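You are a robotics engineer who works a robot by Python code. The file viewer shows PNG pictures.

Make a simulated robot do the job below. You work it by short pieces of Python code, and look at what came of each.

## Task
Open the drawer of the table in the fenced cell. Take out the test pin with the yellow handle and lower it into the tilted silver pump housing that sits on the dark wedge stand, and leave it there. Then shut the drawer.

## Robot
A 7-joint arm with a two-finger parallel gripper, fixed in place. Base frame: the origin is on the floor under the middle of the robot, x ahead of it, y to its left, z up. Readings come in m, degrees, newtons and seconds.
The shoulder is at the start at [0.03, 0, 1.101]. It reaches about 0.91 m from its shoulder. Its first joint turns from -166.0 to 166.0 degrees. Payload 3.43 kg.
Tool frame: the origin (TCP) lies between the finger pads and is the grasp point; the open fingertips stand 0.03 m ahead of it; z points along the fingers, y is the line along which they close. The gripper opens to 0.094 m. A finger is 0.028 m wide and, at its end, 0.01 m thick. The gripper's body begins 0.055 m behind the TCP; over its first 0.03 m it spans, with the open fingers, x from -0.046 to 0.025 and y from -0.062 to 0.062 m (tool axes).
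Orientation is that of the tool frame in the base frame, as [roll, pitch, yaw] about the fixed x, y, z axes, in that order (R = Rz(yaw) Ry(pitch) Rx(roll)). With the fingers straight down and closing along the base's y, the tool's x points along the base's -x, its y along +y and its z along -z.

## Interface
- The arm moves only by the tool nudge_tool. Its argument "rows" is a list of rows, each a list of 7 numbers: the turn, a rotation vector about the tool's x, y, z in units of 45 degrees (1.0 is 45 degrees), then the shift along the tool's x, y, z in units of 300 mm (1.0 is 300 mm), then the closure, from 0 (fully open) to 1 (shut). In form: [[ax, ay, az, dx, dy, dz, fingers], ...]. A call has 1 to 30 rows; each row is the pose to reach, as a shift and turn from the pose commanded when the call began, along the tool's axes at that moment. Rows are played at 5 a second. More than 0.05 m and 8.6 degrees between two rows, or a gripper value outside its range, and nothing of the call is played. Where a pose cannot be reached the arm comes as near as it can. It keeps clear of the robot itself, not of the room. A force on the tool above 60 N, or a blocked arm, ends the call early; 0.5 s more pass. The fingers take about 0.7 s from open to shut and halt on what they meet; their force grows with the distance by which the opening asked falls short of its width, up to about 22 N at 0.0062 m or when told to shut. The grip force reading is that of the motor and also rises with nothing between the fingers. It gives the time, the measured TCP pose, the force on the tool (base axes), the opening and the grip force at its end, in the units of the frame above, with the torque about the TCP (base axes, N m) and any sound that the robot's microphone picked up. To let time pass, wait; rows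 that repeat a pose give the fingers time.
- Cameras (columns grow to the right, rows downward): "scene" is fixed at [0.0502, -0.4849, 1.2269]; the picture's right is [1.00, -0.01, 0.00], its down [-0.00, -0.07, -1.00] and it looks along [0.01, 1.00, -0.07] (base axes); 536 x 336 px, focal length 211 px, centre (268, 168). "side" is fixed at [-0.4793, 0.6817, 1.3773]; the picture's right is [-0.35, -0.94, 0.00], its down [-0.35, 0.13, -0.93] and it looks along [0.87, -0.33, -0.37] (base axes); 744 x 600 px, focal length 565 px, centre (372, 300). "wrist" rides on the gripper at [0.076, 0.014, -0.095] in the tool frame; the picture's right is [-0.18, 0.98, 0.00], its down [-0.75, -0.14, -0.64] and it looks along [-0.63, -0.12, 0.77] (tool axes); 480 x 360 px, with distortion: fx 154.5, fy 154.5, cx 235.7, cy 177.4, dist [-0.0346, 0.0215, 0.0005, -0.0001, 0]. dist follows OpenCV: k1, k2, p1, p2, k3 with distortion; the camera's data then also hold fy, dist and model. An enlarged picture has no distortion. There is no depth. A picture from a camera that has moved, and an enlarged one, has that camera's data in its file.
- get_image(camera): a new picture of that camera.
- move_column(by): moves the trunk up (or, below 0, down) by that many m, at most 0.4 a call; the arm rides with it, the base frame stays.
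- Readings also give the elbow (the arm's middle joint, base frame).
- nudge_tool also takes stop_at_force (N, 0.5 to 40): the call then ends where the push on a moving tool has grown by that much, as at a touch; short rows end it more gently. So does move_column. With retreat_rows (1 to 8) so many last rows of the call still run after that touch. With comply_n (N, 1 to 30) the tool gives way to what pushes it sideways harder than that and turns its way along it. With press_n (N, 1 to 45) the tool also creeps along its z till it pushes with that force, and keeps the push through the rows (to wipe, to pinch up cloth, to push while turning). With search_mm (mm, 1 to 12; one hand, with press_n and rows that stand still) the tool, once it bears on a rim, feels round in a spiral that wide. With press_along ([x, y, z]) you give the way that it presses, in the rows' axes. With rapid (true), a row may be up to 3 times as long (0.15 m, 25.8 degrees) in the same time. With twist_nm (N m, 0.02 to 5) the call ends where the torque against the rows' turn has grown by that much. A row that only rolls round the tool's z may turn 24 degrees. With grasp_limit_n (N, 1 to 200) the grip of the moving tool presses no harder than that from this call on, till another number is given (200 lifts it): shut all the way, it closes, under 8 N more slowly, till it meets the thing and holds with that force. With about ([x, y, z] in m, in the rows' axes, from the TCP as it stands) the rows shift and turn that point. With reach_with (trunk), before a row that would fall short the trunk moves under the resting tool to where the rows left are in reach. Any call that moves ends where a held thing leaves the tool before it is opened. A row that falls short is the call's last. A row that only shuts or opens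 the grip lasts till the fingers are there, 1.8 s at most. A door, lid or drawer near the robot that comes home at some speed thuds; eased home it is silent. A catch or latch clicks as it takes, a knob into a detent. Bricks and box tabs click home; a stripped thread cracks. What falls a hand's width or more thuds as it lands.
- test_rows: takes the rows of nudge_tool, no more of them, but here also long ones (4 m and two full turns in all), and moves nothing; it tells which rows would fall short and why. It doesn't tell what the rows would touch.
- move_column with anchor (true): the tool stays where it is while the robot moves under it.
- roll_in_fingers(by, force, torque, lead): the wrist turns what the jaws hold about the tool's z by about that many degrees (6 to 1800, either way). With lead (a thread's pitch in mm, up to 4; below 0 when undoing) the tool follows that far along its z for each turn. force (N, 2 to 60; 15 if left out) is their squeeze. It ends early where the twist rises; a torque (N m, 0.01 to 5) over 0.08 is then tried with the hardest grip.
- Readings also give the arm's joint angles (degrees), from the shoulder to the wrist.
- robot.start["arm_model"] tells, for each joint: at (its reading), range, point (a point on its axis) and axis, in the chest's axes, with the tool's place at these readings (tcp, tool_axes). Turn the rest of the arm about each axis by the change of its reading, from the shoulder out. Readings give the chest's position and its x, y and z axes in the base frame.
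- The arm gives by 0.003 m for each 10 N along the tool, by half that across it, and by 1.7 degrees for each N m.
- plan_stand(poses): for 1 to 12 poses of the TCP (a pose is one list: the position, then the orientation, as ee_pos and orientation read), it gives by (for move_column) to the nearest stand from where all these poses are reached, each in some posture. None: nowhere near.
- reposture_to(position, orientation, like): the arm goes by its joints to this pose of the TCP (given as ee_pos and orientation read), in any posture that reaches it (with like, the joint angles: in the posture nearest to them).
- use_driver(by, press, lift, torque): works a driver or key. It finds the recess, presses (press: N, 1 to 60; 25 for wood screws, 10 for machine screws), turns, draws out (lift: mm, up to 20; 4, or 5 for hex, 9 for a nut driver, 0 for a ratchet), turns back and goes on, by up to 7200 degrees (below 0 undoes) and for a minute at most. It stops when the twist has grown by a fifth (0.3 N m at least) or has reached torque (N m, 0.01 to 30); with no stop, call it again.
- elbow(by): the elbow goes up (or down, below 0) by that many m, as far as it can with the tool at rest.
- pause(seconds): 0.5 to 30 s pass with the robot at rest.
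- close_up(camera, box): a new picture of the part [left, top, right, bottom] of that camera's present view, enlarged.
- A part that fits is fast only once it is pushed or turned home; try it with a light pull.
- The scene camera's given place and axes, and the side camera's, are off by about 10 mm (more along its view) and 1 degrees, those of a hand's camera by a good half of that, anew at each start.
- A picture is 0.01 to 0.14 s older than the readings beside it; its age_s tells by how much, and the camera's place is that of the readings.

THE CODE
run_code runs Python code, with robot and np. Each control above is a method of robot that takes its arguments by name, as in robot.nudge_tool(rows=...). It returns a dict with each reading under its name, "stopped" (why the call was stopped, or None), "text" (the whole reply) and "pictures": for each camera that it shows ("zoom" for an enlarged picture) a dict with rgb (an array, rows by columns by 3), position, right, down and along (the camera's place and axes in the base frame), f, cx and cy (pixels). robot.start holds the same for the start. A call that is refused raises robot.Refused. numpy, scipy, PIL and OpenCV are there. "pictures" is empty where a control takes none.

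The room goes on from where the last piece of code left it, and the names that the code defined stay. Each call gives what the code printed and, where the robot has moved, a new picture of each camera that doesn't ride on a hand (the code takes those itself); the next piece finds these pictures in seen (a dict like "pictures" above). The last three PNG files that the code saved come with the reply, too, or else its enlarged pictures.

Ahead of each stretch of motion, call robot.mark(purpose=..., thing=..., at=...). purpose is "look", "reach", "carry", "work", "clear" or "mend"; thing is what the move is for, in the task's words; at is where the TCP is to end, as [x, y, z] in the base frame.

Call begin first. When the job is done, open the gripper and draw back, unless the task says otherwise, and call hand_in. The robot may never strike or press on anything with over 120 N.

Request:
begin()

```text
The code runs in /workdir/runs/start0.
clock: 0.0
ee_pos: [0.1972, 0.4389, 1.3921]
orientation: [179.9, 0.1, 180.0]
ft_force: [-0.2, -0.3, -0.3]
wrist_torque: [0.03, -0.03, 0.01]
finger_gap: 0.0942
grip_force: 0.1
joint angles: [-69.2, 23.6, 0.0, 41.2, 0.0, 115.2, 69.2]
elbow: [0.0927, 0.1721, 1.4206]
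trunk travel left (down, up): [-0.111, 0.479]
chest position: [-0.0002, 0.0007, 1.1013]
chest axes: [[1.0, -0.0002, -0.0001], [0.0002, 1.0, -0.0002], [0.0001, 0.0002, 1.0]]
at 0 s; pictures: scene, side
```

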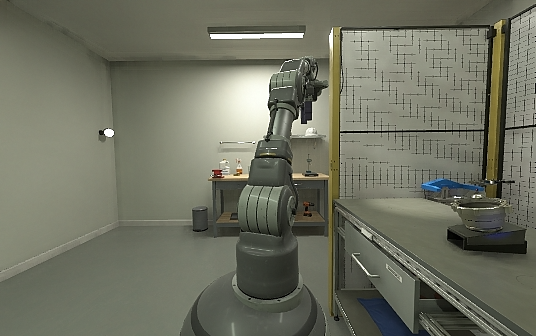

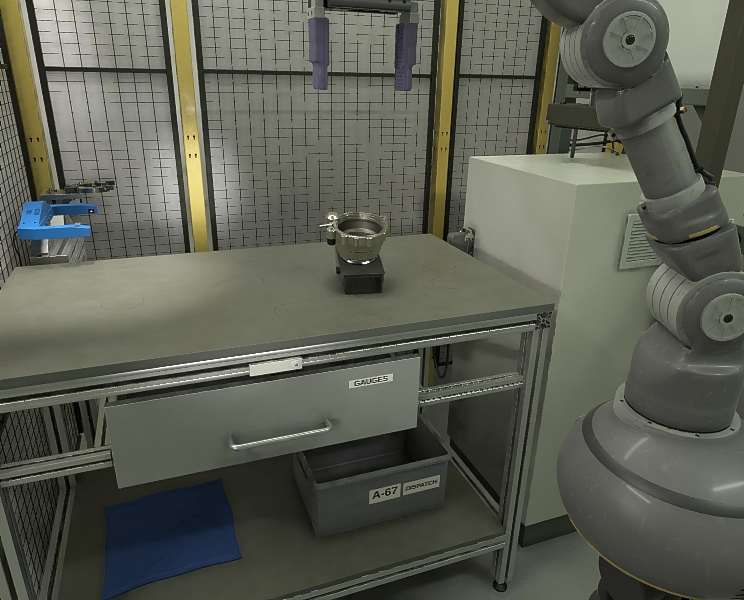

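```python
from PIL import Image
import json
print({k:(v if k!='pictures' else list(v)) for k,v in robot.start.items()})
def save(p,name,scale=1):
    im=Image.fromarray(np.asarray(p['rgb']).astype(np.uint8))
    if scale!=1: im=im.resize((int(im.width*scale),int(im.height*scale)),Image.LANCZOS)
    im.save(name)
def meta(p): return {k:v for k,v in p.items() if k!='rgb'}
r=robot.get_image(camera='wrist'); w0=r['pictures']['wrist']; print(meta(w0)); save(w0,'w0.png',2)
r=robot.close_up(camera='side',box=[300,190,424,300]); zs_h=r['pictures']['zoom']; print(meta(zs_h),zs_h['rgb'].shape); save(zs_h,'z1.png')
r=robot.close_up(camera='scene',box=[436,180,536,270]); zc_h=r['pictures']['zoom']; print(meta(zc_h),zc_h['rgb'].shape); save(zc_h,'z2.png')
```

```text
{'stopped': None, 'text': 'clock: 0.0\nee_pos: [0.1972, 0.4389, 1.3921]\norientation: [179.9, 0.1, 180.0]\nft_force: [-0.2, -0.3, -0.3]\nwrist_torque: [0.03, -0.03, 0.01]\nfinger_gap: 0.0942\ngrip_force: 0.1\njoint angles: [-69.2, 23.6, 0.0, 41.2, 0.0, 115.2, 69.2]\nelbow: [0.0927, 0.1721, 1.4206]\ntrunk travel left (down, up): [-0.111, 0.479]\nchest position: [-0.0002, 0.0007, 1.1013]\nchest axes: [[1.0, -0.0002, -0.0001], [0.0002, 1.0, -0.0002], [0.0001, 0.0002, 1.0]]', 'clock': 0.0, 'ee_pos': [0.1972, 0.4389, 1.3921], 'orientation': [179.9, 0.1, 180.0], 'ft_force': [-0.2, -0.3, -0.3], 'wrist_torque': [0.03, -0.03, 0.01], 'finger_gap': 0.0942, 'grip_force': 0.1, 'joint angles': [-69.2, 23.6, 0.0, 41.2, 0.0, 115.2, 69.2], 'elbow': [0.0927, 0.1721, 1.4206], 'trunk travel left (down, up)': [-0.111, 0.479], 'chest position': [-0.0002, 0.0007, 1.1013], 'chest axes': [[1.0, -0.0002, -0.0001], [0.0002, 1.0, -0.0002], [0.0001, 0.0002, 1.0]], 'pictures': ['scene', 'wrist', 'side'], 'arm_model': {'at': [-69.15, 23.55, 0.0, 41.17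, 0.0, 115.16, 69.16], 'range': [[-164.0, 164.0], [-84.0, 118.0], [-147.0, 147.0], [2.0, 147.0], [-164.0, 164.0], [-115.0, 115.0], [-172.0, 172.0]], 'point': [[0.0299, -0.0002, -0.1654], [0.0299, -0.0002, 0.0002], [0.0454, 0.0406, 0.1004], [0.0939, 0.1678, 0.319], [0.1227, 0.2437, 0.3988], [0.1962, 0.4368, 0.4964], [0.1963, 0.4369, 0.4264]], 'axis': [[0.0001, 0.0002, -1.0], [-0.9345, 0.3558, 0.0], [0.1421, 0.3733, 0.9168], [-0.9346, 0.3558, 0.0], [0.3217, 0.845, 0.4271], [-0.9346, 0.3558, -0.0001], [0.0008, 0.002, -1.0]], 'slides': [False, False, False, False, False, False, False], 'tcp': [0.1964, 0.4372, 0.2914], 'tool_axes': [[-1.0, 0.0001, -0.0008], [0.0001, 1.0, 0.002], [0.0008, 0.002, -1.0]]}}
{'position': array([0.1205, 0.4511, 1.4868]), 'right': array([0.1846, 0.9828, 0.0033]), 'down': array([ 0.7536, -0.1437,  0.6414]), 'along': array([ 0.6309, -0.1159, -0.7672]), 'f': 154.5, 'cx': 235.7, 'cy': 177.4, 'fy': 154.5, 'dist': array([-0.0346,  0.0215,  0.0005, -0.0001,  0.    ]), 'model': 'radial', 'age_s': 0.036}
{'position': array([-0.4793,  0.6817,  1.3773]), 'right': array([-0.3517, -0.9361,  0.    ]), 'down': array([-0.3484,  0.1309, -0.9282]), 'along': array([ 0.8689, -0.3265, -0.3721]), 'f': 3082.9, 'cx': 426.5, 'cy': 600.0, 'age_s': 0.027} (600, 744, 3)
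{'position': array([ 0.0502, -0.4849,  1.2269]), 'right': array([ 0.9999, -0.0101,  0.    ]), 'down': array([-7.000e-04, -7.010e-02, -9.975e-01]), 'along': array([ 0.0101,  0.9975, -0.0701]), 'f': 787.5, 'cx': -464.5, 'cy': -44.8, 'age_s': 0.038} (336, 536, 3)
at 0 s; pictures: w0.png, z1.png, z2.png
```

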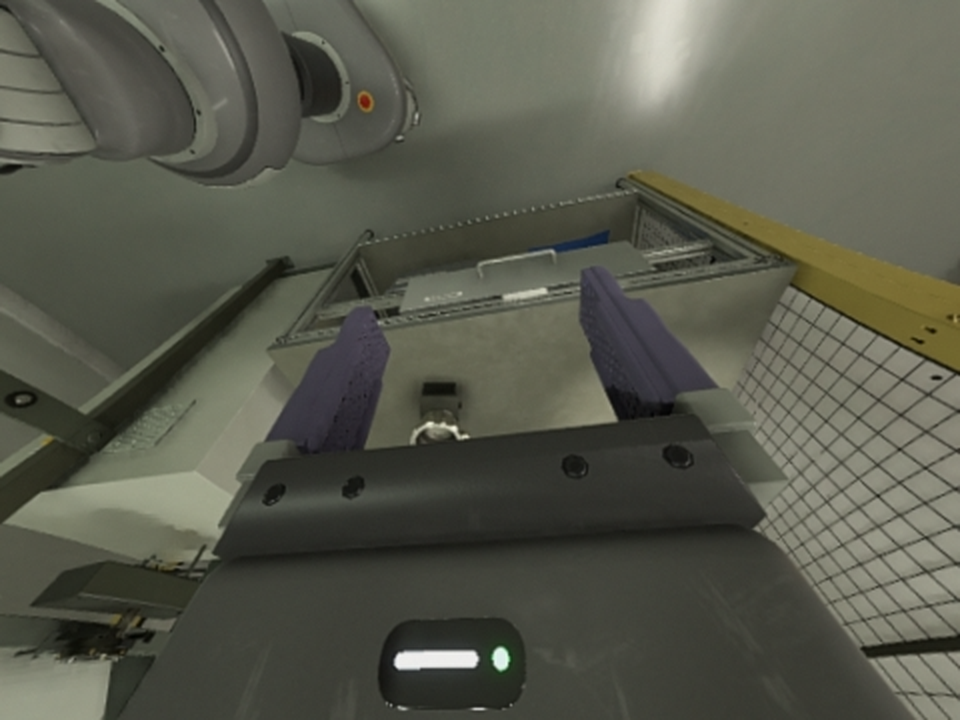

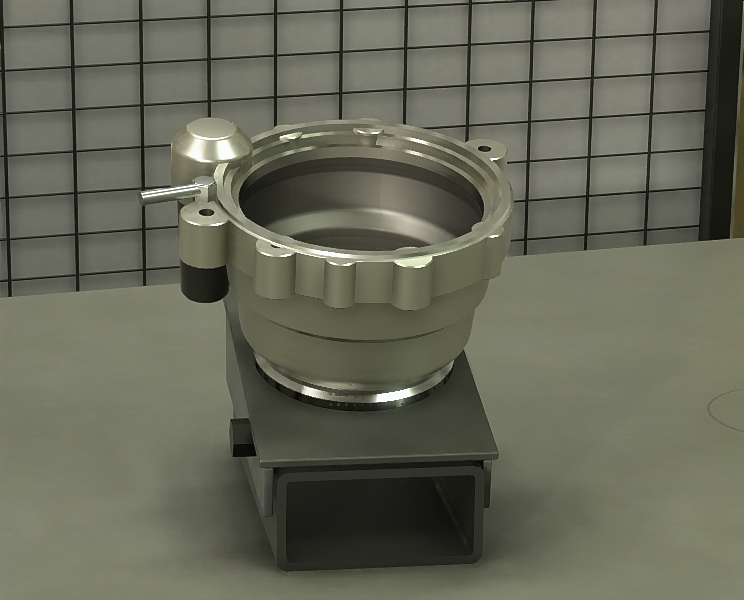

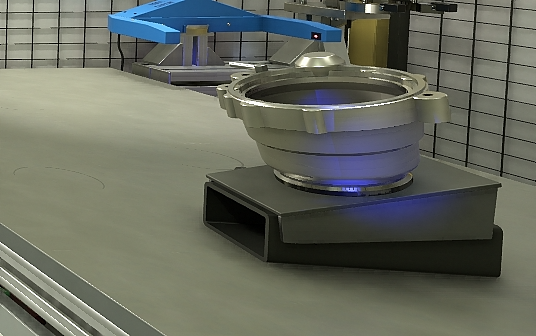

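```python
def zoom(cam,box,name=None):
    p=robot.close_up(camera=cam,box=box)['pictures']['zoom']
    if name: save(p,name)
    return p
zs_d=zoom('side',[200,340,370,477],'z1.png'); print(meta(zs_d))
zc_d=zoom('scene',[325,200,445,336],None); save(zc_d,'z2.png',2); print(meta(zc_d),zc_d['rgb'].shape)
zw_d=zoom('wrist',[190,100,330,205],None); save(zw_d,'z3.png',2); print(meta(zw_d),zw_d['rgb'].shape)
```

```text
{'position': array([-0.4793,  0.6817,  1.3773]), 'right': array([-0.3517, -0.9361,  0.    ]), 'down': array([-0.3484,  0.1309, -0.9282]), 'along': array([ 0.8689, -0.3265, -0.3721]), 'f': 2473.6, 'cx': 752.8, 'cy': -174.8, 'age_s': 0.027}
{'position': array([ 0.0502, -0.4849,  1.2269]), 'right': array([ 0.9999, -0.0101,  0.    ]), 'down': array([-7.000e-04, -7.010e-02, -9.975e-01]), 'along': array([ 0.0101,  0.9975, -0.0701]), 'f': 521.1, 'cx': -21.1, 'cy': -79.1, 'age_s': 0.038} (336, 536, 3)
{'position': array([0.1205, 0.4511, 1.4868]), 'right': array([0.1846, 0.9828, 0.0033]), 'down': array([ 0.7536, -0.1437,  0.6414]), 'along': array([ 0.6309, -0.1159, -0.7672]), 'f': 520.5, 'cx': 156.5, 'cy': 264.3, 'age_s': 0.036} (358, 480, 3)
at 0 s; pictures: z1.png, z2.png, z3.png
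```

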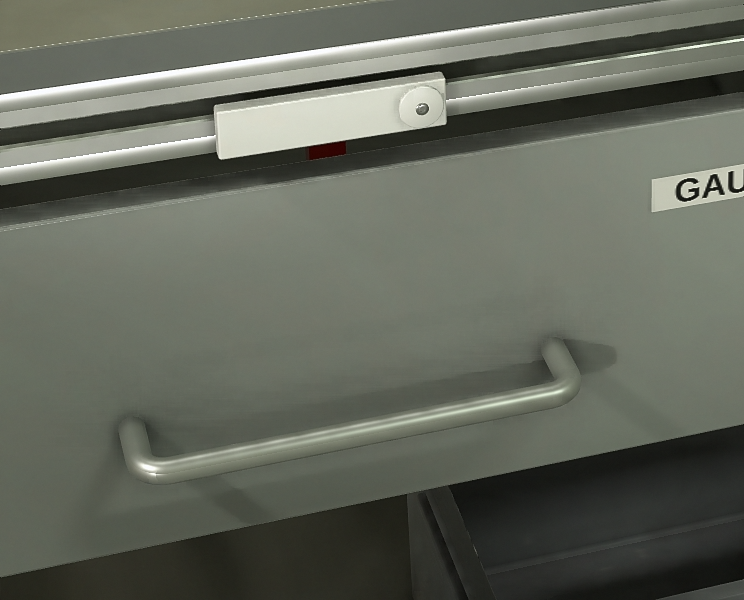

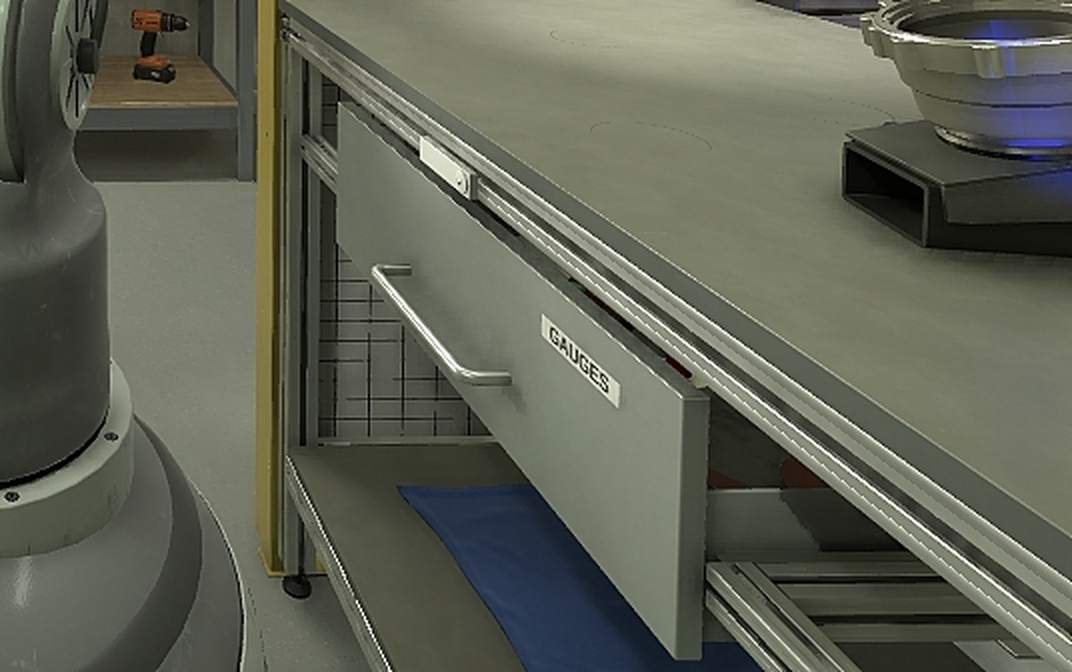

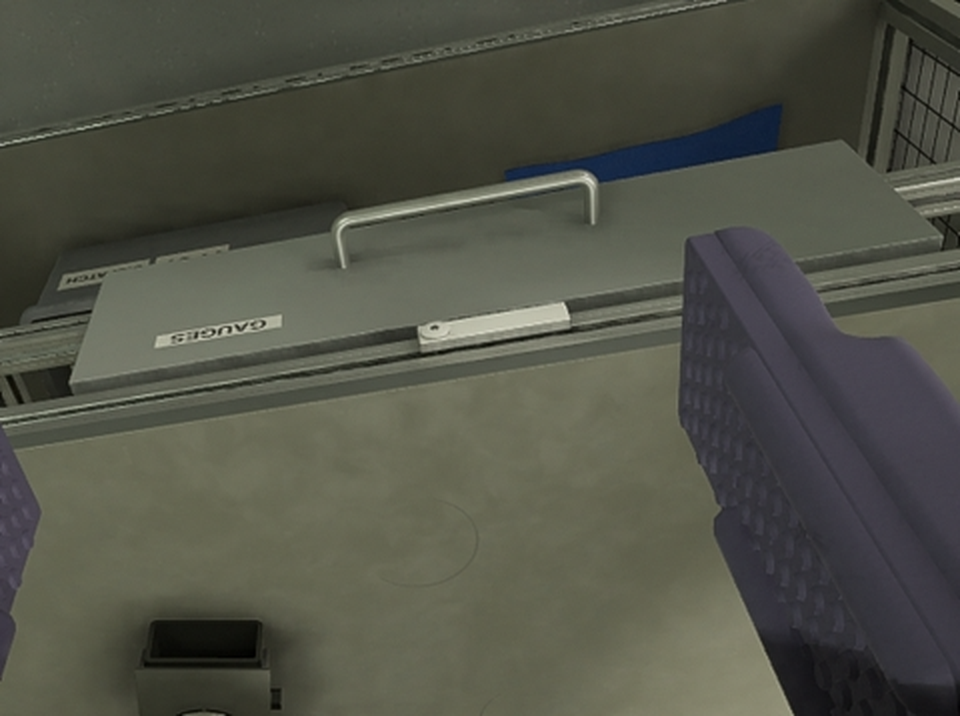

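```python
import cv2
from scipy.spatial.transform import Rotation as Rot
def ray(p,u,v):
    if 'dist' in p and p.get('dist') is not None and np.any(p['dist']):
        K=np.array([[p['f'],0,p['cx']],[0,p.get('fy',p['f']),p['cy']],[0,0,1]])
        x,y=cv2.undistortPoints(np.array([[[u,v]]],float),K,np.array(p['dist'],float))[0,0]
    else:
        x=(u-p['cx'])/p['f']; y=(v-p['cy'])/p['f']
    d=np.array(p['right'])*x+np.array(p['down'])*y+np.array(p['along'])
    return np.array(p['position'],float),d/np.linalg.norm(d)
def tri(*obs):
    A=np.zeros((3,3));b=np.zeros(3);rs=[ray(*o) for o in obs]
    for o,d in rs:
        M=np.eye(3)-np.outer(d,d);A+=M;b+=M@o
    X=np.linalg.solve(A,b)
    return X,[round(float(np.linalg.norm(np.cross(X-o,d))),4) for o,d in rs]
def proj(p,X):
    d=np.array(X)-p['position'];z=d@p['along']
    x,y=d@p['right']/z,d@p['down']/z
    if p.get('dist') is not None:
        k=p['dist'];r2=x*x+y*y;s=1+k[0]*r2+k[1]*r2*r2
        x,y=x*s+2*k[2]*x*y+k[3]*(r2+2*x*x),y*s+k[2]*(r2+2*y*y)+2*k[3]*x*y
    return np.array([p['cx']+p['f']*x,p['cy']+p['f']*y])
def onplane(p,u,v,n,c):
    o,d=ray(p,u,v);n=np.array(n,float);return o+d*(c-n@o)/(n@d)
np.set_printoptions(precision=4,suppress=True)
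S0=robot.start['pictures']['side'];C0=robot.start['pictures']['scene']
print('foot L',tri((zs_d,132,425),(zc_d,409/2,270/2),(zw_d,592/2,222/2)))
print('foot R',tri((zs_d,553,347),(zc_d,509/2,378/2),(zw_d,343/2,266/2)))
print('corner L',tri((zs_d,146,470),(zc_d,377/2,271/2),(zw_d,588/2,179/2)))
print('corner R',tri((zs_d,568,388),(zc_d,464/2,377/2),(zw_d,340/2,222/2)))
print('front top R',tri((S0,420,357),(zc_d,684/2,399/2),(zw_d,70/2,384/2)))
print('front top L',tri((S0,106,407),(zc_d,338/2,102/2),(zw_d,941/2,238/2)))
print('front bot R',tri((S0,417,427),(zc_d,675/2,659/2),(zw_d,105/2,274/2)))
print('front bot L',tri((S0,118,488),(zc_d,338/2,243/2),(zw_d,842/2,140/2)))
print('latch pivot',tri((zs_d,422,108),(zc_d,458/2,181/2),(zw_d,434/2,329/2)))
print('stand front right bottom',tri((zs_h,482,562),(zc_h,268,262),(zw_d,149/2,621/2)))
print('stand front left bottom',tri((zs_h,278,571),(zc_h,204,224),(zw_d,263/2,621/2)))
print('housing rim c',tri((zs_h,362,190),(zc_h,328,88)))
```

```text
foot L (array([0.5327, 0.6101, 0.6793]), [0.005, 0.0192, 0.0225])
foot R (array([0.5313, 0.4044, 0.679 ]), [0.0034, 0.0196, 0.0207])
corner L (array([0.4962, 0.6081, 0.6792]), [0.0049, 0.02, 0.0229])
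corner R (array([0.4928, 0.4081, 0.6794]), [0.0038, 0.0192, 0.0211])
front top R (array([0.5298, 0.1849, 0.7947]), [0.0042, 0.018, 0.0167])
front top L (array([0.5343, 0.8276, 0.7968]), [0.0062, 0.0186, 0.0229])
front bot R (array([0.5301, 0.1858, 0.61  ]), [0.0042, 0.0201, 0.0194])
front bot L (array([0.5376, 0.8335, 0.6078]), [0.0081, 0.0221, 0.0271])
latch pivot (array([0.5146, 0.4681, 0.833 ]), [0.0026, 0.0172, 0.0183])
stand front right bottom (array([0.7093, 0.2053, 0.8853]), [0.0042, 0.019, 0.0167])
stand front left bottom (array([0.729 , 0.2957, 0.8839]), [0.0019, 0.018, 0.0174])
housing rim c (array([0.7964, 0.2338, 1.0427]), [0.0089, 0.0089])
at 0 s; pictures: none, as the robot has not moved
```

```python
zs_g=zoom('side',[300,0,424,100],'z1.png'); print(meta(zs_g))
zc_g=zoom('scene',[270,75,360,131],None); save(zc_g,'z2.png',2); print(meta(zc_g),zc_g['rgb'].shape)
zw_g=zoom('wrist',[130,95,370,275],None); save(zw_g,'z3.png',2); print(meta(zw_g),zw_g['rgb'].shape)
def pose(r): return np.array(r['ee_pos'],float),Rot.from_euler('xyz',r['orientation'],degrees=True).as_matrix()
P0,R0=pose(robot.start)
for sx in(-1,1):
  for sy in(-1,1):
    X=P0+R0@np.array([sx*.014,sy*.047,.03]); print(sx,sy,proj(zs_g,X),proj(zc_g,X)*2,proj(zw_g,X)*2)
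```

```text
{'position': array([-0.4793,  0.6817,  1.3773]), 'right': array([-0.3517, -0.9361,  0.    ]), 'down': array([-0.3484,  0.1309, -0.9282]), 'along': array([ 0.8689, -0.3265, -0.3721]), 'f': 3391.2, 'cx': 432.0, 'cy': 1800.0, 'age_s': 0.027}
{'position': array([ 0.0502, -0.4849,  1.2269]), 'right': array([ 0.9999, -0.0101,  0.    ]), 'down': array([-0.0007, -0.0701, -0.9975]), 'along': array([ 0.0101,  0.9975, -0.0701]), 'f': 1256.2, 'cx': -11.9, 'cy': 555.1, 'age_s': 0.038} (336, 536, 3)
{'position': array([0.1205, 0.4511, 1.4868]), 'right': array([0.1846, 0.9828, 0.0033]), 'down': array([ 0.7536, -0.1437,  0.6414]), 'along': array([ 0.6309, -0.1159, -0.7672]), 'f': 303.6, 'cx': 211.4, 'cy': 164.2, 'age_s': 0.036} (358, 480, 3)
-1 -1 [569.3591 519.8665] [417.2839 540.9922] [264.0369 316.5129]
-1 1 [129.991  522.6209] [371.7492 578.8852] [629.2524 260.9421]
1 -1 [623.7008 522.9942] [336.2521 541.0068] [222.2835 224.8025]
1 1 [170.3684 526.0015] [298.6153 578.9095] [633.0693 154.0591]
at 0 s; pictures: z1.png, z2.png, z3.png
```

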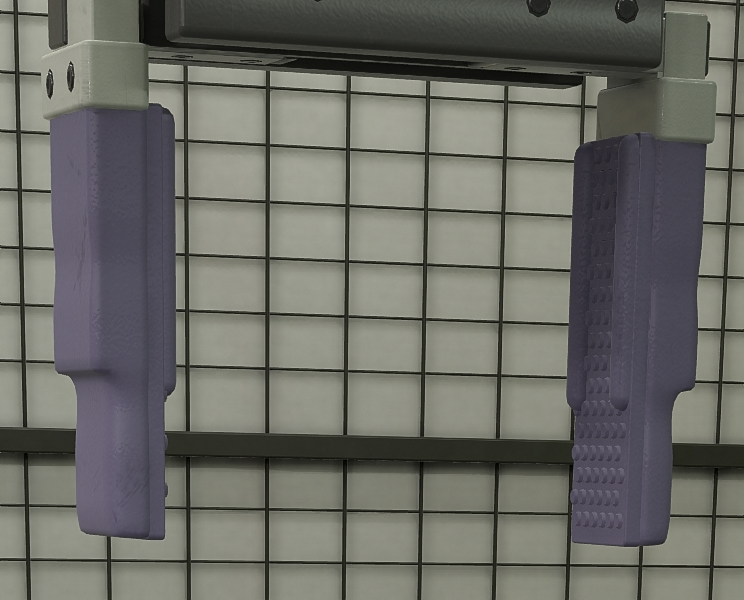

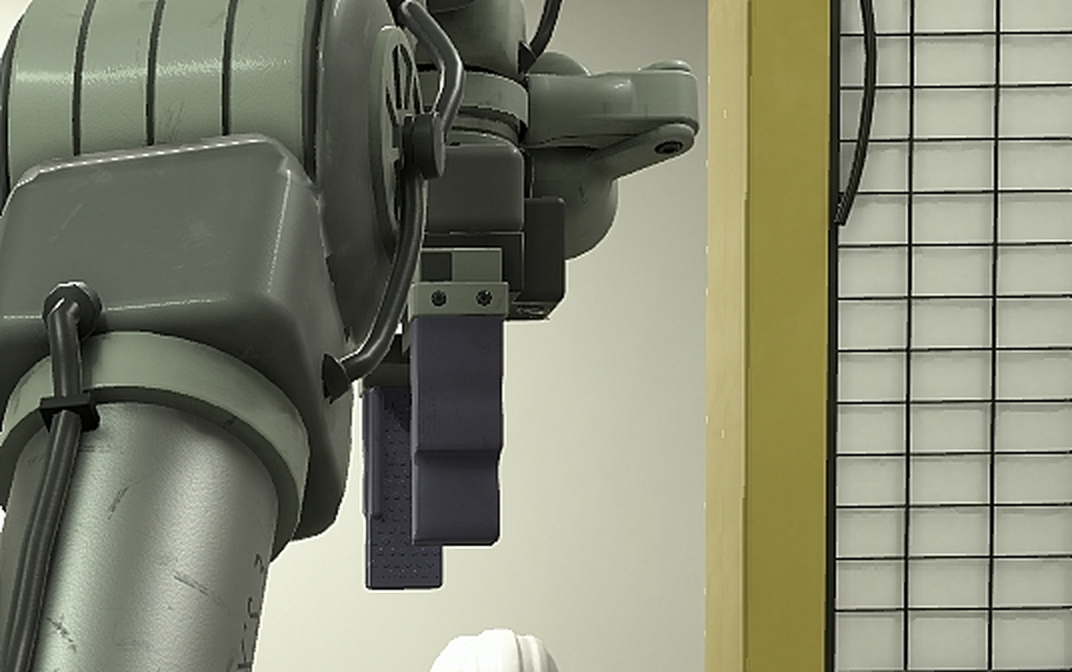

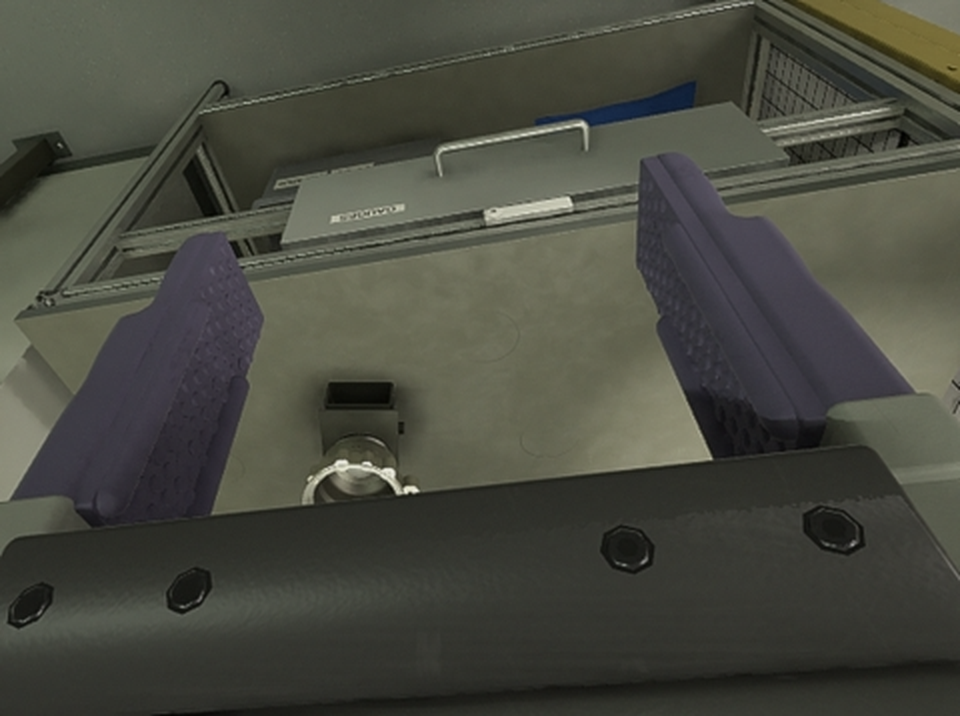

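```python
from scipy.optimize import least_squares
for p in (zs_h,zs_d,zs_g,S0): p['cam']='side'
for p in (zc_h,zc_d,zc_g,C0): p['cam']='scene'
for p in (w0,zw_d,zw_g): p['cam']='wrist'
def zoom(cam,box,name=None,scale=1):
    p=robot.close_up(camera=cam,box=[int(round(b)) for b in box])['pictures']['zoom']; p['cam']=cam
    if name: save(p,name,scale)
    return p
def img(cam,name=None,scale=1):
    p=robot.get_image(camera=cam)['pictures'][cam]; p['cam']=cam
    if name: save(p,name,scale)
    return p
CAL={c:np.zeros(6) for c in('side','scene','wrist')}
def fix(p,cal=None):
    e=(cal or CAL)[p['cam']]
    M=np.array([p['right'],p['down'],p['along']]).T
    U,_,Vt=np.linalg.svd(M);M=U@Vt
    M2=M@Rot.from_rotvec(e[:3]).as_matrix()
    q=dict(p);q['right'],q['down'],q['along']=M2.T;q['position']=p['position']+M@e[3:]
    return q
PTS={
'footL':[(zs_d,132,425),(zc_d,409/2,270/2),(zw_d,592/2,222/2)],
'footR':[(zs_d,553,347),(zc_d,509/2,378/2),(zw_d,343/2,266/2)],
'cornL':[(zs_d,146,470),(zc_d,377/2,271/2),(zw_d,588/2,179/2)],
'cornR':[(zs_d,568,388),(zc_d,464/2,377/2),(zw_d,340/2,222/2)],
'ftR':[(S0,420,357),(zc_d,684/2,399/2),(zw_d,70/2,384/2)],
'ftL':[(S0,106,407),(zc_d,338/2,102/2),(zw_d,941/2,238/2)],
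'fbR':[(S0,417,427),(zc_d,675/2,659/2),(zw_d,105/2,274/2)],
'fbL':[(S0,118,488),(zc_d,338/2,243/2),(zw_d,842/2,140/2)],
'pivot':[(zs_d,422,108),(zc_d,458/2,181/2),(zw_d,434/2,329/2)],
'stR':[(zs_h,482,562),(zc_h,268,262),(zw_d,149/2,621/2)],
'stL':[(zs_h,278,571),(zc_h,204,224),(zw_d,263/2,621/2)],
}
def tp(P,R,sx,sy,g=0.0942): return P+R@np.array([sx*.014,sy*g/2,.03])
KNOWN=[(tp(P0,R0,-1,-1),zs_g,573,542),(tp(P0,R0,1,-1),zs_g,627,545),(tp(P0,R0,1,1),zs_g,165,539),
(tp(P0,R0,-1,-1),zc_g,249,271.5),(tp(P0,R0,1,-1),zc_g,207,272.5),(tp(P0,R0,-1,1),zc_g,221,294.5),(tp(P0,R0,1,1),zc_g,183,294.5),
(tp(P0,R0,-1,-1),zw_g,132,160.5),(tp(P0,R0,1,-1),zw_g,112.5,116.5),(tp(P0,R0,-1,1),zw_g,318.5,131),(tp(P0,R0,1,1),zw_g,320.5,79.5)]
LEVEL=[('footL','footR'),('cornL','cornR'),('footL','cornL'),('ftL','ftR'),('fbL','fbR'),('stL','stR')]
VERT=[('ftL','fbL'),('ftR','fbR')]
def bundle(verbose=True):
    global CAL,XYZ
    names=list(PTS);cams=list(CAL)
    x0=np.concatenate([CAL[c] for c in cams]+[tri(*[(fix(p),u,v) for p,u,v in PTS[n]])[0] for n in names])
    def res(x):
        cal={c:x[6*i:6*i+6] for i,c in enumerate(cams)};X={n:x[18+3*i:21+3*i] for i,n in enumerate(names)};r=[];cache={}
        def F(p):
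            if id(p) not in cache: cache[id(p)]=fix(p,cal)
            return cache[id(p)]
        for c in cams:
            k=0.6 if c=='wrist' else 1
            r+=list(cal[c][:3]/(np.radians(0.8)*k))+list(cal[c][3:]/(np.array([.008,.008,.014])*k))
        for n in names:
            for p,u,v in PTS[n]: r+=list((proj(F(p),X[n])-[u,v])/max(1.0,p['f']*0.001))
        for Xk,p,u,v in KNOWN:
            d=np.linalg.norm(Xk-p['position']); r+=list((proj(F(p),Xk)-[u,v])/max(1,p['f']*0.001/d))
        for a,b in LEVEL: r.append((X[a][2]-X[b][2])/0.001)
        for a,b in VERT: r+=list((X[a][:2]-X[b][:2])/0.001)
        return np.array(r)
    s=least_squares(res,x0,loss='soft_l1')
    CAL={c:s.x[6*i:6*i+6] for i,c in enumerate(cams)};XYZ={n:s.x[18+3*i:21+3*i] for i,n in enumerate(names)}
    cov=np.linalg.inv(s.jac.T@s.jac);sd=np.sqrt(np.diag(cov))
    if verbose:
        print('cost',s.cost,len(s.fun)-len(x0))
        for c in cams: print(c,np.degrees(CAL[c][:3]),CAL[c][3:])
        for i,n in enumerate(names): print(n,XYZ[n],sd[18+3*i:21+3*i],tri(*[(fix(p),u,v) for p,u,v in PTS[n]])[1])
bundle()
def T(*obs): return tri(*[(fix(p),u,v) for p,u,v in obs])
print(T((zs_h,362,190),(zc_h,328,88)))
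```

```text
cost 11.89849573739836 65
side [ 0.5615  0.3635 -0.9163] [-0.0003 -0.0003  0.0108]
scene [ 0.7554 -0.7342  0.5331] [-0.0113  0.0006  0.0338]
wrist [-0.6898 -0.24    0.1599] [-0.0004 -0.0031  0.0014]
footL [0.4986 0.5995 0.7164] [0.0058 0.0041 0.0085] [0.0002, 0.0004, 0.0002]
footR [0.4982 0.4038 0.7163] [0.0057 0.0038 0.0085] [0.0003, 0.0003, 0.0001]
cornL [0.4638 0.5978 0.7163] [0.0055 0.004  0.0085] [0.0003, 0.0005, 0.0005]
cornR [0.462  0.4072 0.7163] [0.0054 0.0037 0.0085] [0.0007, 0.0005, 0.0006]
ftR [0.4984 0.1951 0.8261] [0.0057 0.0048 0.0073] [0.0001, 0.0005, 0.0004]
ftL [0.5    0.8086 0.8264] [0.006  0.0058 0.0073] [0.001, 0.0003, 0.0008]
fbR [0.4982 0.1951 0.651 ] [0.0059 0.005  0.0096] [0.0008, 0.0003, 0.0008]
fbL [0.4998 0.8093 0.6509] [0.0061 0.006  0.0096] [0.0005, 0.0008, 0.0011]
pivot [0.4829 0.4659 0.8619] [0.005  0.0032 0.0067] [0.0007, 0.0004, 0.0008]
stR [0.6693 0.2163 0.9128] [0.0073 0.0046 0.0068] [0.0006, 0.0005, 0.0007]
stL [0.6866 0.3023 0.9123] [0.0073 0.0042 0.0068] [0.0005, 0.0002, 0.0005]
(array([0.7441, 0.2459, 1.0586]), [0.0002, 0.0002])
at 0 s; pictures: none, as the robot has not moved
```

```python
a=zoom('scene',[400,255,536,336],'z1.png',2)
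b=zoom('side',[400,300,744,600],'z2.png')
c=zoom('scene',[340,200,430,290],'z3.png',2)
# dome silhouette distance from the axis
for u,v in [(557,470),(560,450),(580,420),(558,490),(615,395)]:
    o,d=ray(fix(S0),u,v); 
    for ax in (0.0,0.03):
        t=-((o[:2]-[ax,0])@d[:2])/(d[:2]@d[:2]); X=o+t*d; print(u,v,ax,X,np.linalg.norm(X[:2]-[ax,0]))
```

```text
557 470 0.0 [0.1202 0.1292 0.7958] 0.17645811490273997
557 470 0.03 [0.1363 0.1142 0.7801] 0.1560166267128625
560 450 0.0 [0.1205 0.1296 0.8341] 0.17690700056422973
560 450 0.03 [0.1366 0.1146 0.8194] 0.15647774452430124
580 420 0.0 [0.1089 0.1111 0.8927] 0.1556090590249416
580 420 0.03 [0.1242 0.0961 0.88  ] 0.13460801518239227
558 490 0.0 [0.1168 0.1235 0.7573] 0.1699864690767899
558 490 0.03 [0.1327 0.1085 0.7407] 0.14936949713997386
615 395 0.0 [0.084  0.0774 0.9443] 0.11427459595522092
615 395 0.03 [0.0978 0.0625 0.9337] 0.0922131444431546
at 0 s; pictures: z1.png, z2.png, z3.png
```

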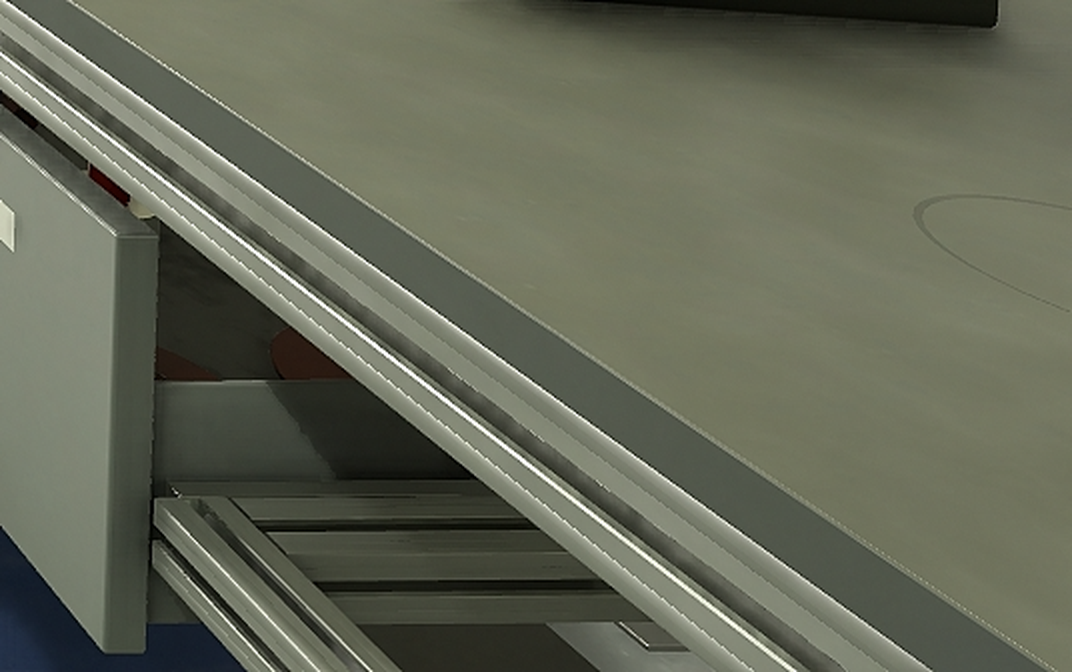

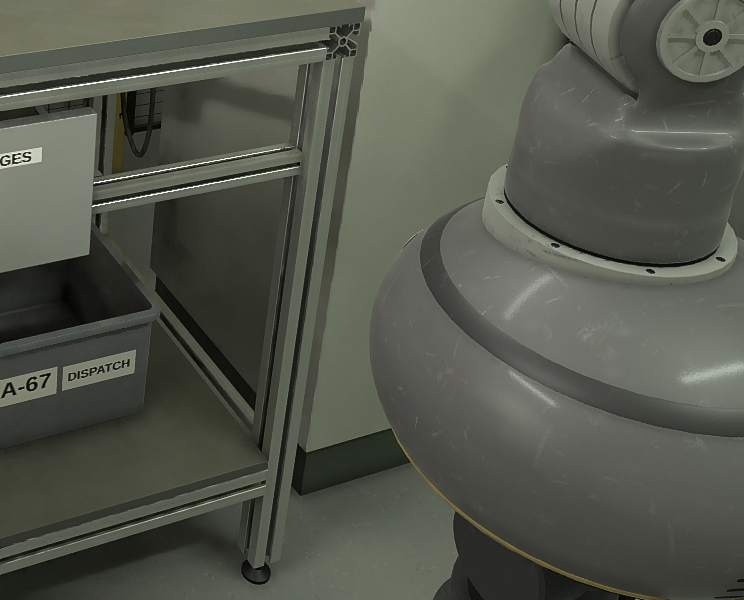

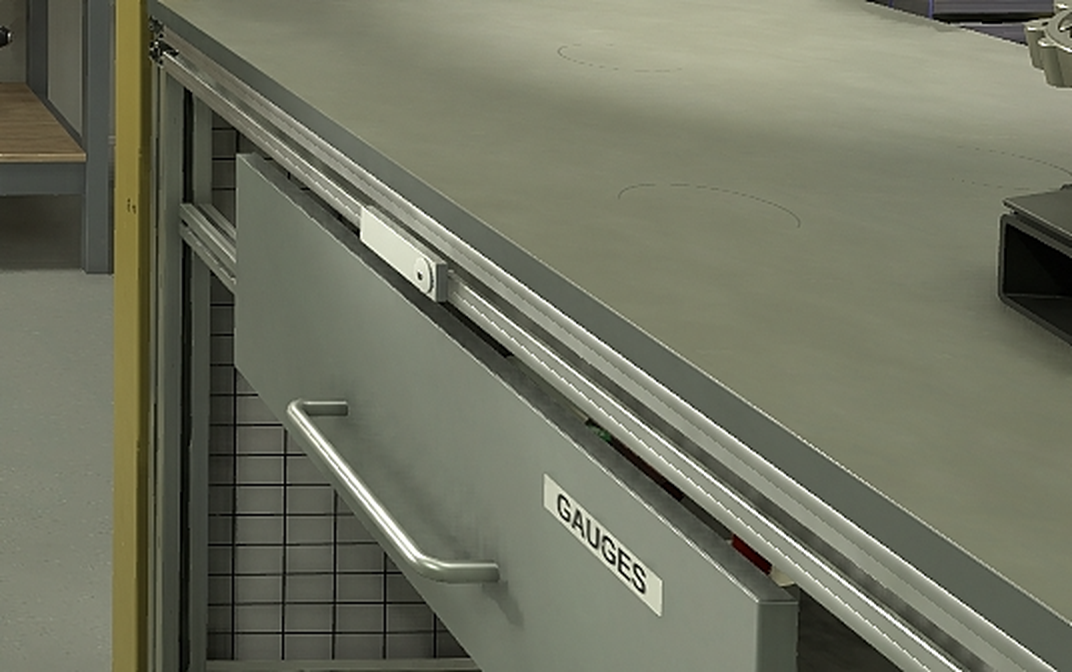

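```python
from scipy.spatial.transform import Slerp
from scipy.interpolate import CubicSpline, PchipInterpolator
AM=robot.start['arm_model']
def fk(q,chest=np.array([0,0.0007,1.1013])):
    Rr=np.eye(3);t=np.zeros(3);pts=[]
    for i in range(7):
        a=np.array(AM['axis'][i]);p=np.array(AM['point'][i]);pts.append(Rr@p+t+chest)
        Ri=Rot.from_rotvec(a/np.linalg.norm(a)*np.radians(q[i]-AM['at'][i])).as_matrix()
        t=Rr@(p-Ri@p)+t;Rr=Rr@Ri
    return Rr@np.array(AM['tcp'])+t+chest,Rr@np.array(AM['tool_axes']).T,np.array(pts)
def ik(P,R,q0,chest=np.array([0,0.0007,1.1013])):
    lo,hi=np.array(AM['range']).T;q0=np.clip(q0,lo+.01,hi-.01)
    def f(q):
        p,r,_=fk(q,chest);return np.r_[(p-P)*1000,Rot.from_matrix(r@R.T).as_rotvec()*300,(q-q0)*0.02]
    s=least_squares(f,q0,bounds=(lo,hi));return s.x,np.linalg.norm(s.fun[:6])
CUR=robot.start; CP,CR=P0.copy(),R0.copy()   # commanded pose
def rows_for(poses):
    return [list(Rot.from_matrix(CR.T@R).as_rotvec()/(np.pi/4))+list(CR.T@(P-CP)/0.3)+[float(np.clip(g,0,1))] for P,R,g in poses]
CG=0.0
def path(wps,v=0.04,w=7.0,ease=True):
    # smooth path through waypoints [(P,R,g)], at most v m and w deg a row
    W=[(CP,CR,CG)]+[(np.array(P,float),R,g) for P,R,g in wps]
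    d=[max(np.linalg.norm(b[0]-a[0])/v,np.degrees(Rot.from_matrix(a[1].T@b[1]).magnitude())/w,1e-3) for a,b in zip(W,W[1:])]
    s=np.r_[0,np.cumsum(d)]
    fp=PchipInterpolator(s,np.array([x[0] for x in W]));fr=Slerp(s,Rot.from_matrix([x[1] for x in W]));gs=[x[2] for x in W]
    ss=np.linspace(0,s[-1],600);pp=fp(ss);rr=fr(ss)
    c=np.r_[0,np.cumsum(np.maximum(np.maximum(np.linalg.norm(np.diff(pp,axis=0),axis=1)/v,np.degrees((rr[:-1].inv()*rr[1:]).magnitude())/w),1e-9))]
    n=max(1,int(np.ceil(c[-1])))
    while True:
        k=np.arange(n);st=np.minimum(1,np.minimum(k+1,n-k)/3.0) if ease else np.ones(n)
        if st.sum()>=c[-1]: break
        n+=1
    u=np.clip(np.interp(np.cumsum(st)/st.sum()*c[-1],c,ss),0,s[-1])
    return [(fp(x),fr(x).as_matrix(),np.interp(x,s,gs)) for x in u]
def play(poses,**kw):
    global CUR,CP,CR,CG
    r=robot.nudge_tool(rows=rows_for(poses),**kw);CUR=r
    if r['stopped'] or any(k in kw for k in('comply_n','press_n')): CP,CR=pose(r)
    else: CP,CR=poses[-1][0].copy(),poses[-1][1].copy()
    CG=poses[-1][2]
    print(r['text']);return r
def simq(poses,every=3):
    q=np.array(CUR['joint angles'],float);ch=np.array(CUR['chest position'])
    for i,(P,R,g) in enumerate(poses):
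        q,e=ik(P,R,q,ch)
        if i%every==0 or i==len(poses)-1: pts=fk(q,ch)[2];print(i,P.round(3),q.round(0),round(e,1),'elb',pts[3].round(2),'wr',pts[5].round(2))
def gap2g(gap): return 1-gap/0.094
def Rh(th,sgn=-1):
    t=np.radians(th);z=np.array([np.cos(t),0,-np.sin(t)]);x=np.array([0,sgn,0.]);return np.array([x,np.cross(z,x),z]).T
H=np.array([0.463,0.502,0.716]);RH=Rh(25)
pre=H-RH[:,2]*0.12
ps=path([(pre,RH,gap2g(0.05))],v=0.045)
print(len(ps));simq(ps)
print(robot.test_rows(rows=rows_for(ps+[(H-0.012*RH[:,2],RH,.5),(H-[0.15,0,0],RH,.5),(H-[0.35,0,0],RH,.5)]))['text'])
```

```text
18
0 [0.2   0.44  1.379] [-69.  23.  -0.  45.  -2. 113.  67.] 0.0 elb [0.09 0.17 1.42] wr [0.2  0.44 1.58]
3 [0.227 0.451 1.275] [-71.  22.   0.  66. -13.  96.  56.] 0.0 elb [0.08 0.16 1.43] wr [0.19 0.48 1.47]
6 [0.256 0.463 1.158] [-74.  27.   0.  81. -26.  80.  50.] 0.0 elb [0.09 0.19 1.41] wr [0.18 0.51 1.34]
9 [0.286 0.474 1.04 ] [-77.  37.  -2.  90. -42.  66.  51.] 0.0 elb [0.09 0.24 1.37] wr [0.17 0.52 1.2 ]
12 [0.315 0.486 0.923] [-81.  52.  -8.  92. -59.  55.  57.] 0.0 elb [0.08 0.3  1.3 ] wr [0.16 0.52 1.05]
15 [0.344 0.498 0.806] [-85.  71. -15.  86. -76.  49.  64.] 0.0 elb [0.07 0.35 1.19] wr [0.16 0.51 0.9 ]
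17 [0.354 0.502 0.767] [-86.  78. -17.  82. -81.  49.  66.] 0.0 elb [0.06 0.36 1.14] wr [0.17 0.5  0.85]
every row is in reach
at 0 s; pictures: scene, side
```

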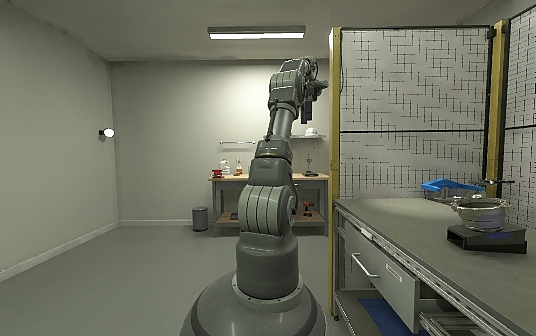

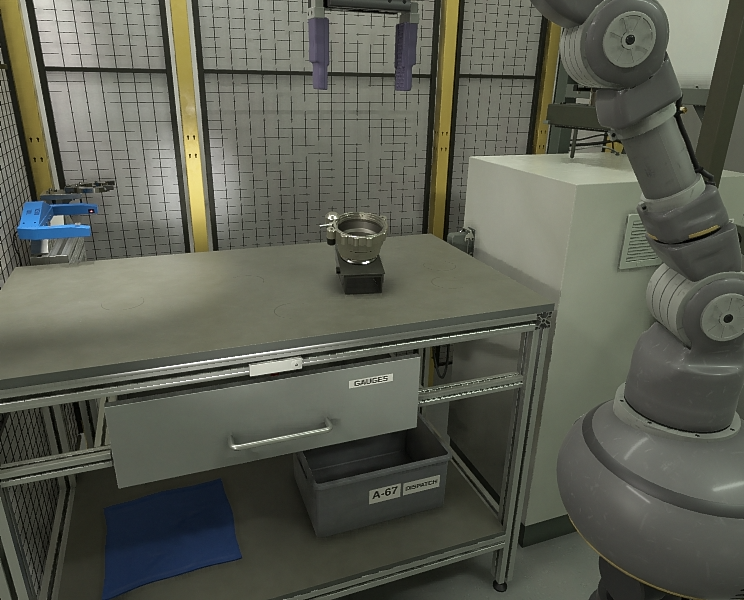

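```python
robot.mark(purpose='reach',thing='drawer handle',at=list(H-0.012*RH[:,2]))
pre=H-RH[:,2]*0.10
r=play(path([(pre,RH,gap2g(0.045))],v=0.045))
P1,R1=pose(r);g1=r['finger_gap']
w1=img('wrist','w1.png',2)
u,v=proj(fix(S0),P1); s1=zoom('side',[u-62,v-50,u+62,v+50],'z1.png')
u,v=proj(fix(C0),P1); c1=zoom('scene',[u-35,v-20,u+55,v+36],'z2.png',2)
for sx in(-1,1):
  for sy in(-1,1):
    X=tp(P1,R1,sx,sy,g1); print(sx,sy,proj(fix(s1),X),proj(fix(c1),X)*2,proj(fix(w1),X)*2)
for n in XYZ: print(n,proj(fix(w1),XYZ[n])*2)
```

```text
clock: 4.2
ee_pos: [0.3711, 0.5015, 0.759]
orientation: [-115.1, 0.0, -90.1]
ft_force: [0.6, -0.1, 0.3]
wrist_torque: [-0.01, -0.04, -0.04]
finger_gap: 0.045
grip_force: 0.0
joint angles: [-85.2, 79.4, -18.0, 80.6, -80.9, 47.3, 65.3]
elbow: [0.0722, 0.3656, 1.1364]
joints allow a turn about the tool's z of: [110.0, -230.0]
trunk travel left (down, up): [-0.111, 0.479]
chest position: [-0.0002, 0.0007, 1.1013]
chest axes: [[1.0, 0.0, -0.0001], [0.0, 1.0, -0.0002], [0.0001, 0.0002, 1.0]]
-1 -1 [295.8937 220.6862] [499.5931 202.2217] [434.1705 345.8093]
-1 1 [314.505  367.9168] [450.0094 303.2419] [523.1683 332.4635]
1 -1 [385.6252 203.4545] [526.9794 235.7188] [417.7673 298.2731]
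1 1 [404.2279 349.3458] [475.8904 339.5834] [517.9067 281.2155]
footL [475.5471 343.8574]
footR [410.2106  62.8453]
cornL [492.8462 362.9623]
cornR [433.8806  58.6874]
ftR [-1.1371e+09 -1.7917e+09]
ftL [428.9427 500.5044]
fbR [  -7495.0893 -195346.3241]
fbL [542.6424 438.757 ]
pivot [197.4283 273.8423]
stR [-2223.6685 -2277.8565]
stL [-112.1618 -127.6063]
at 4 s; pictures: scene, side, w1.png, z1.png, z2.png
```

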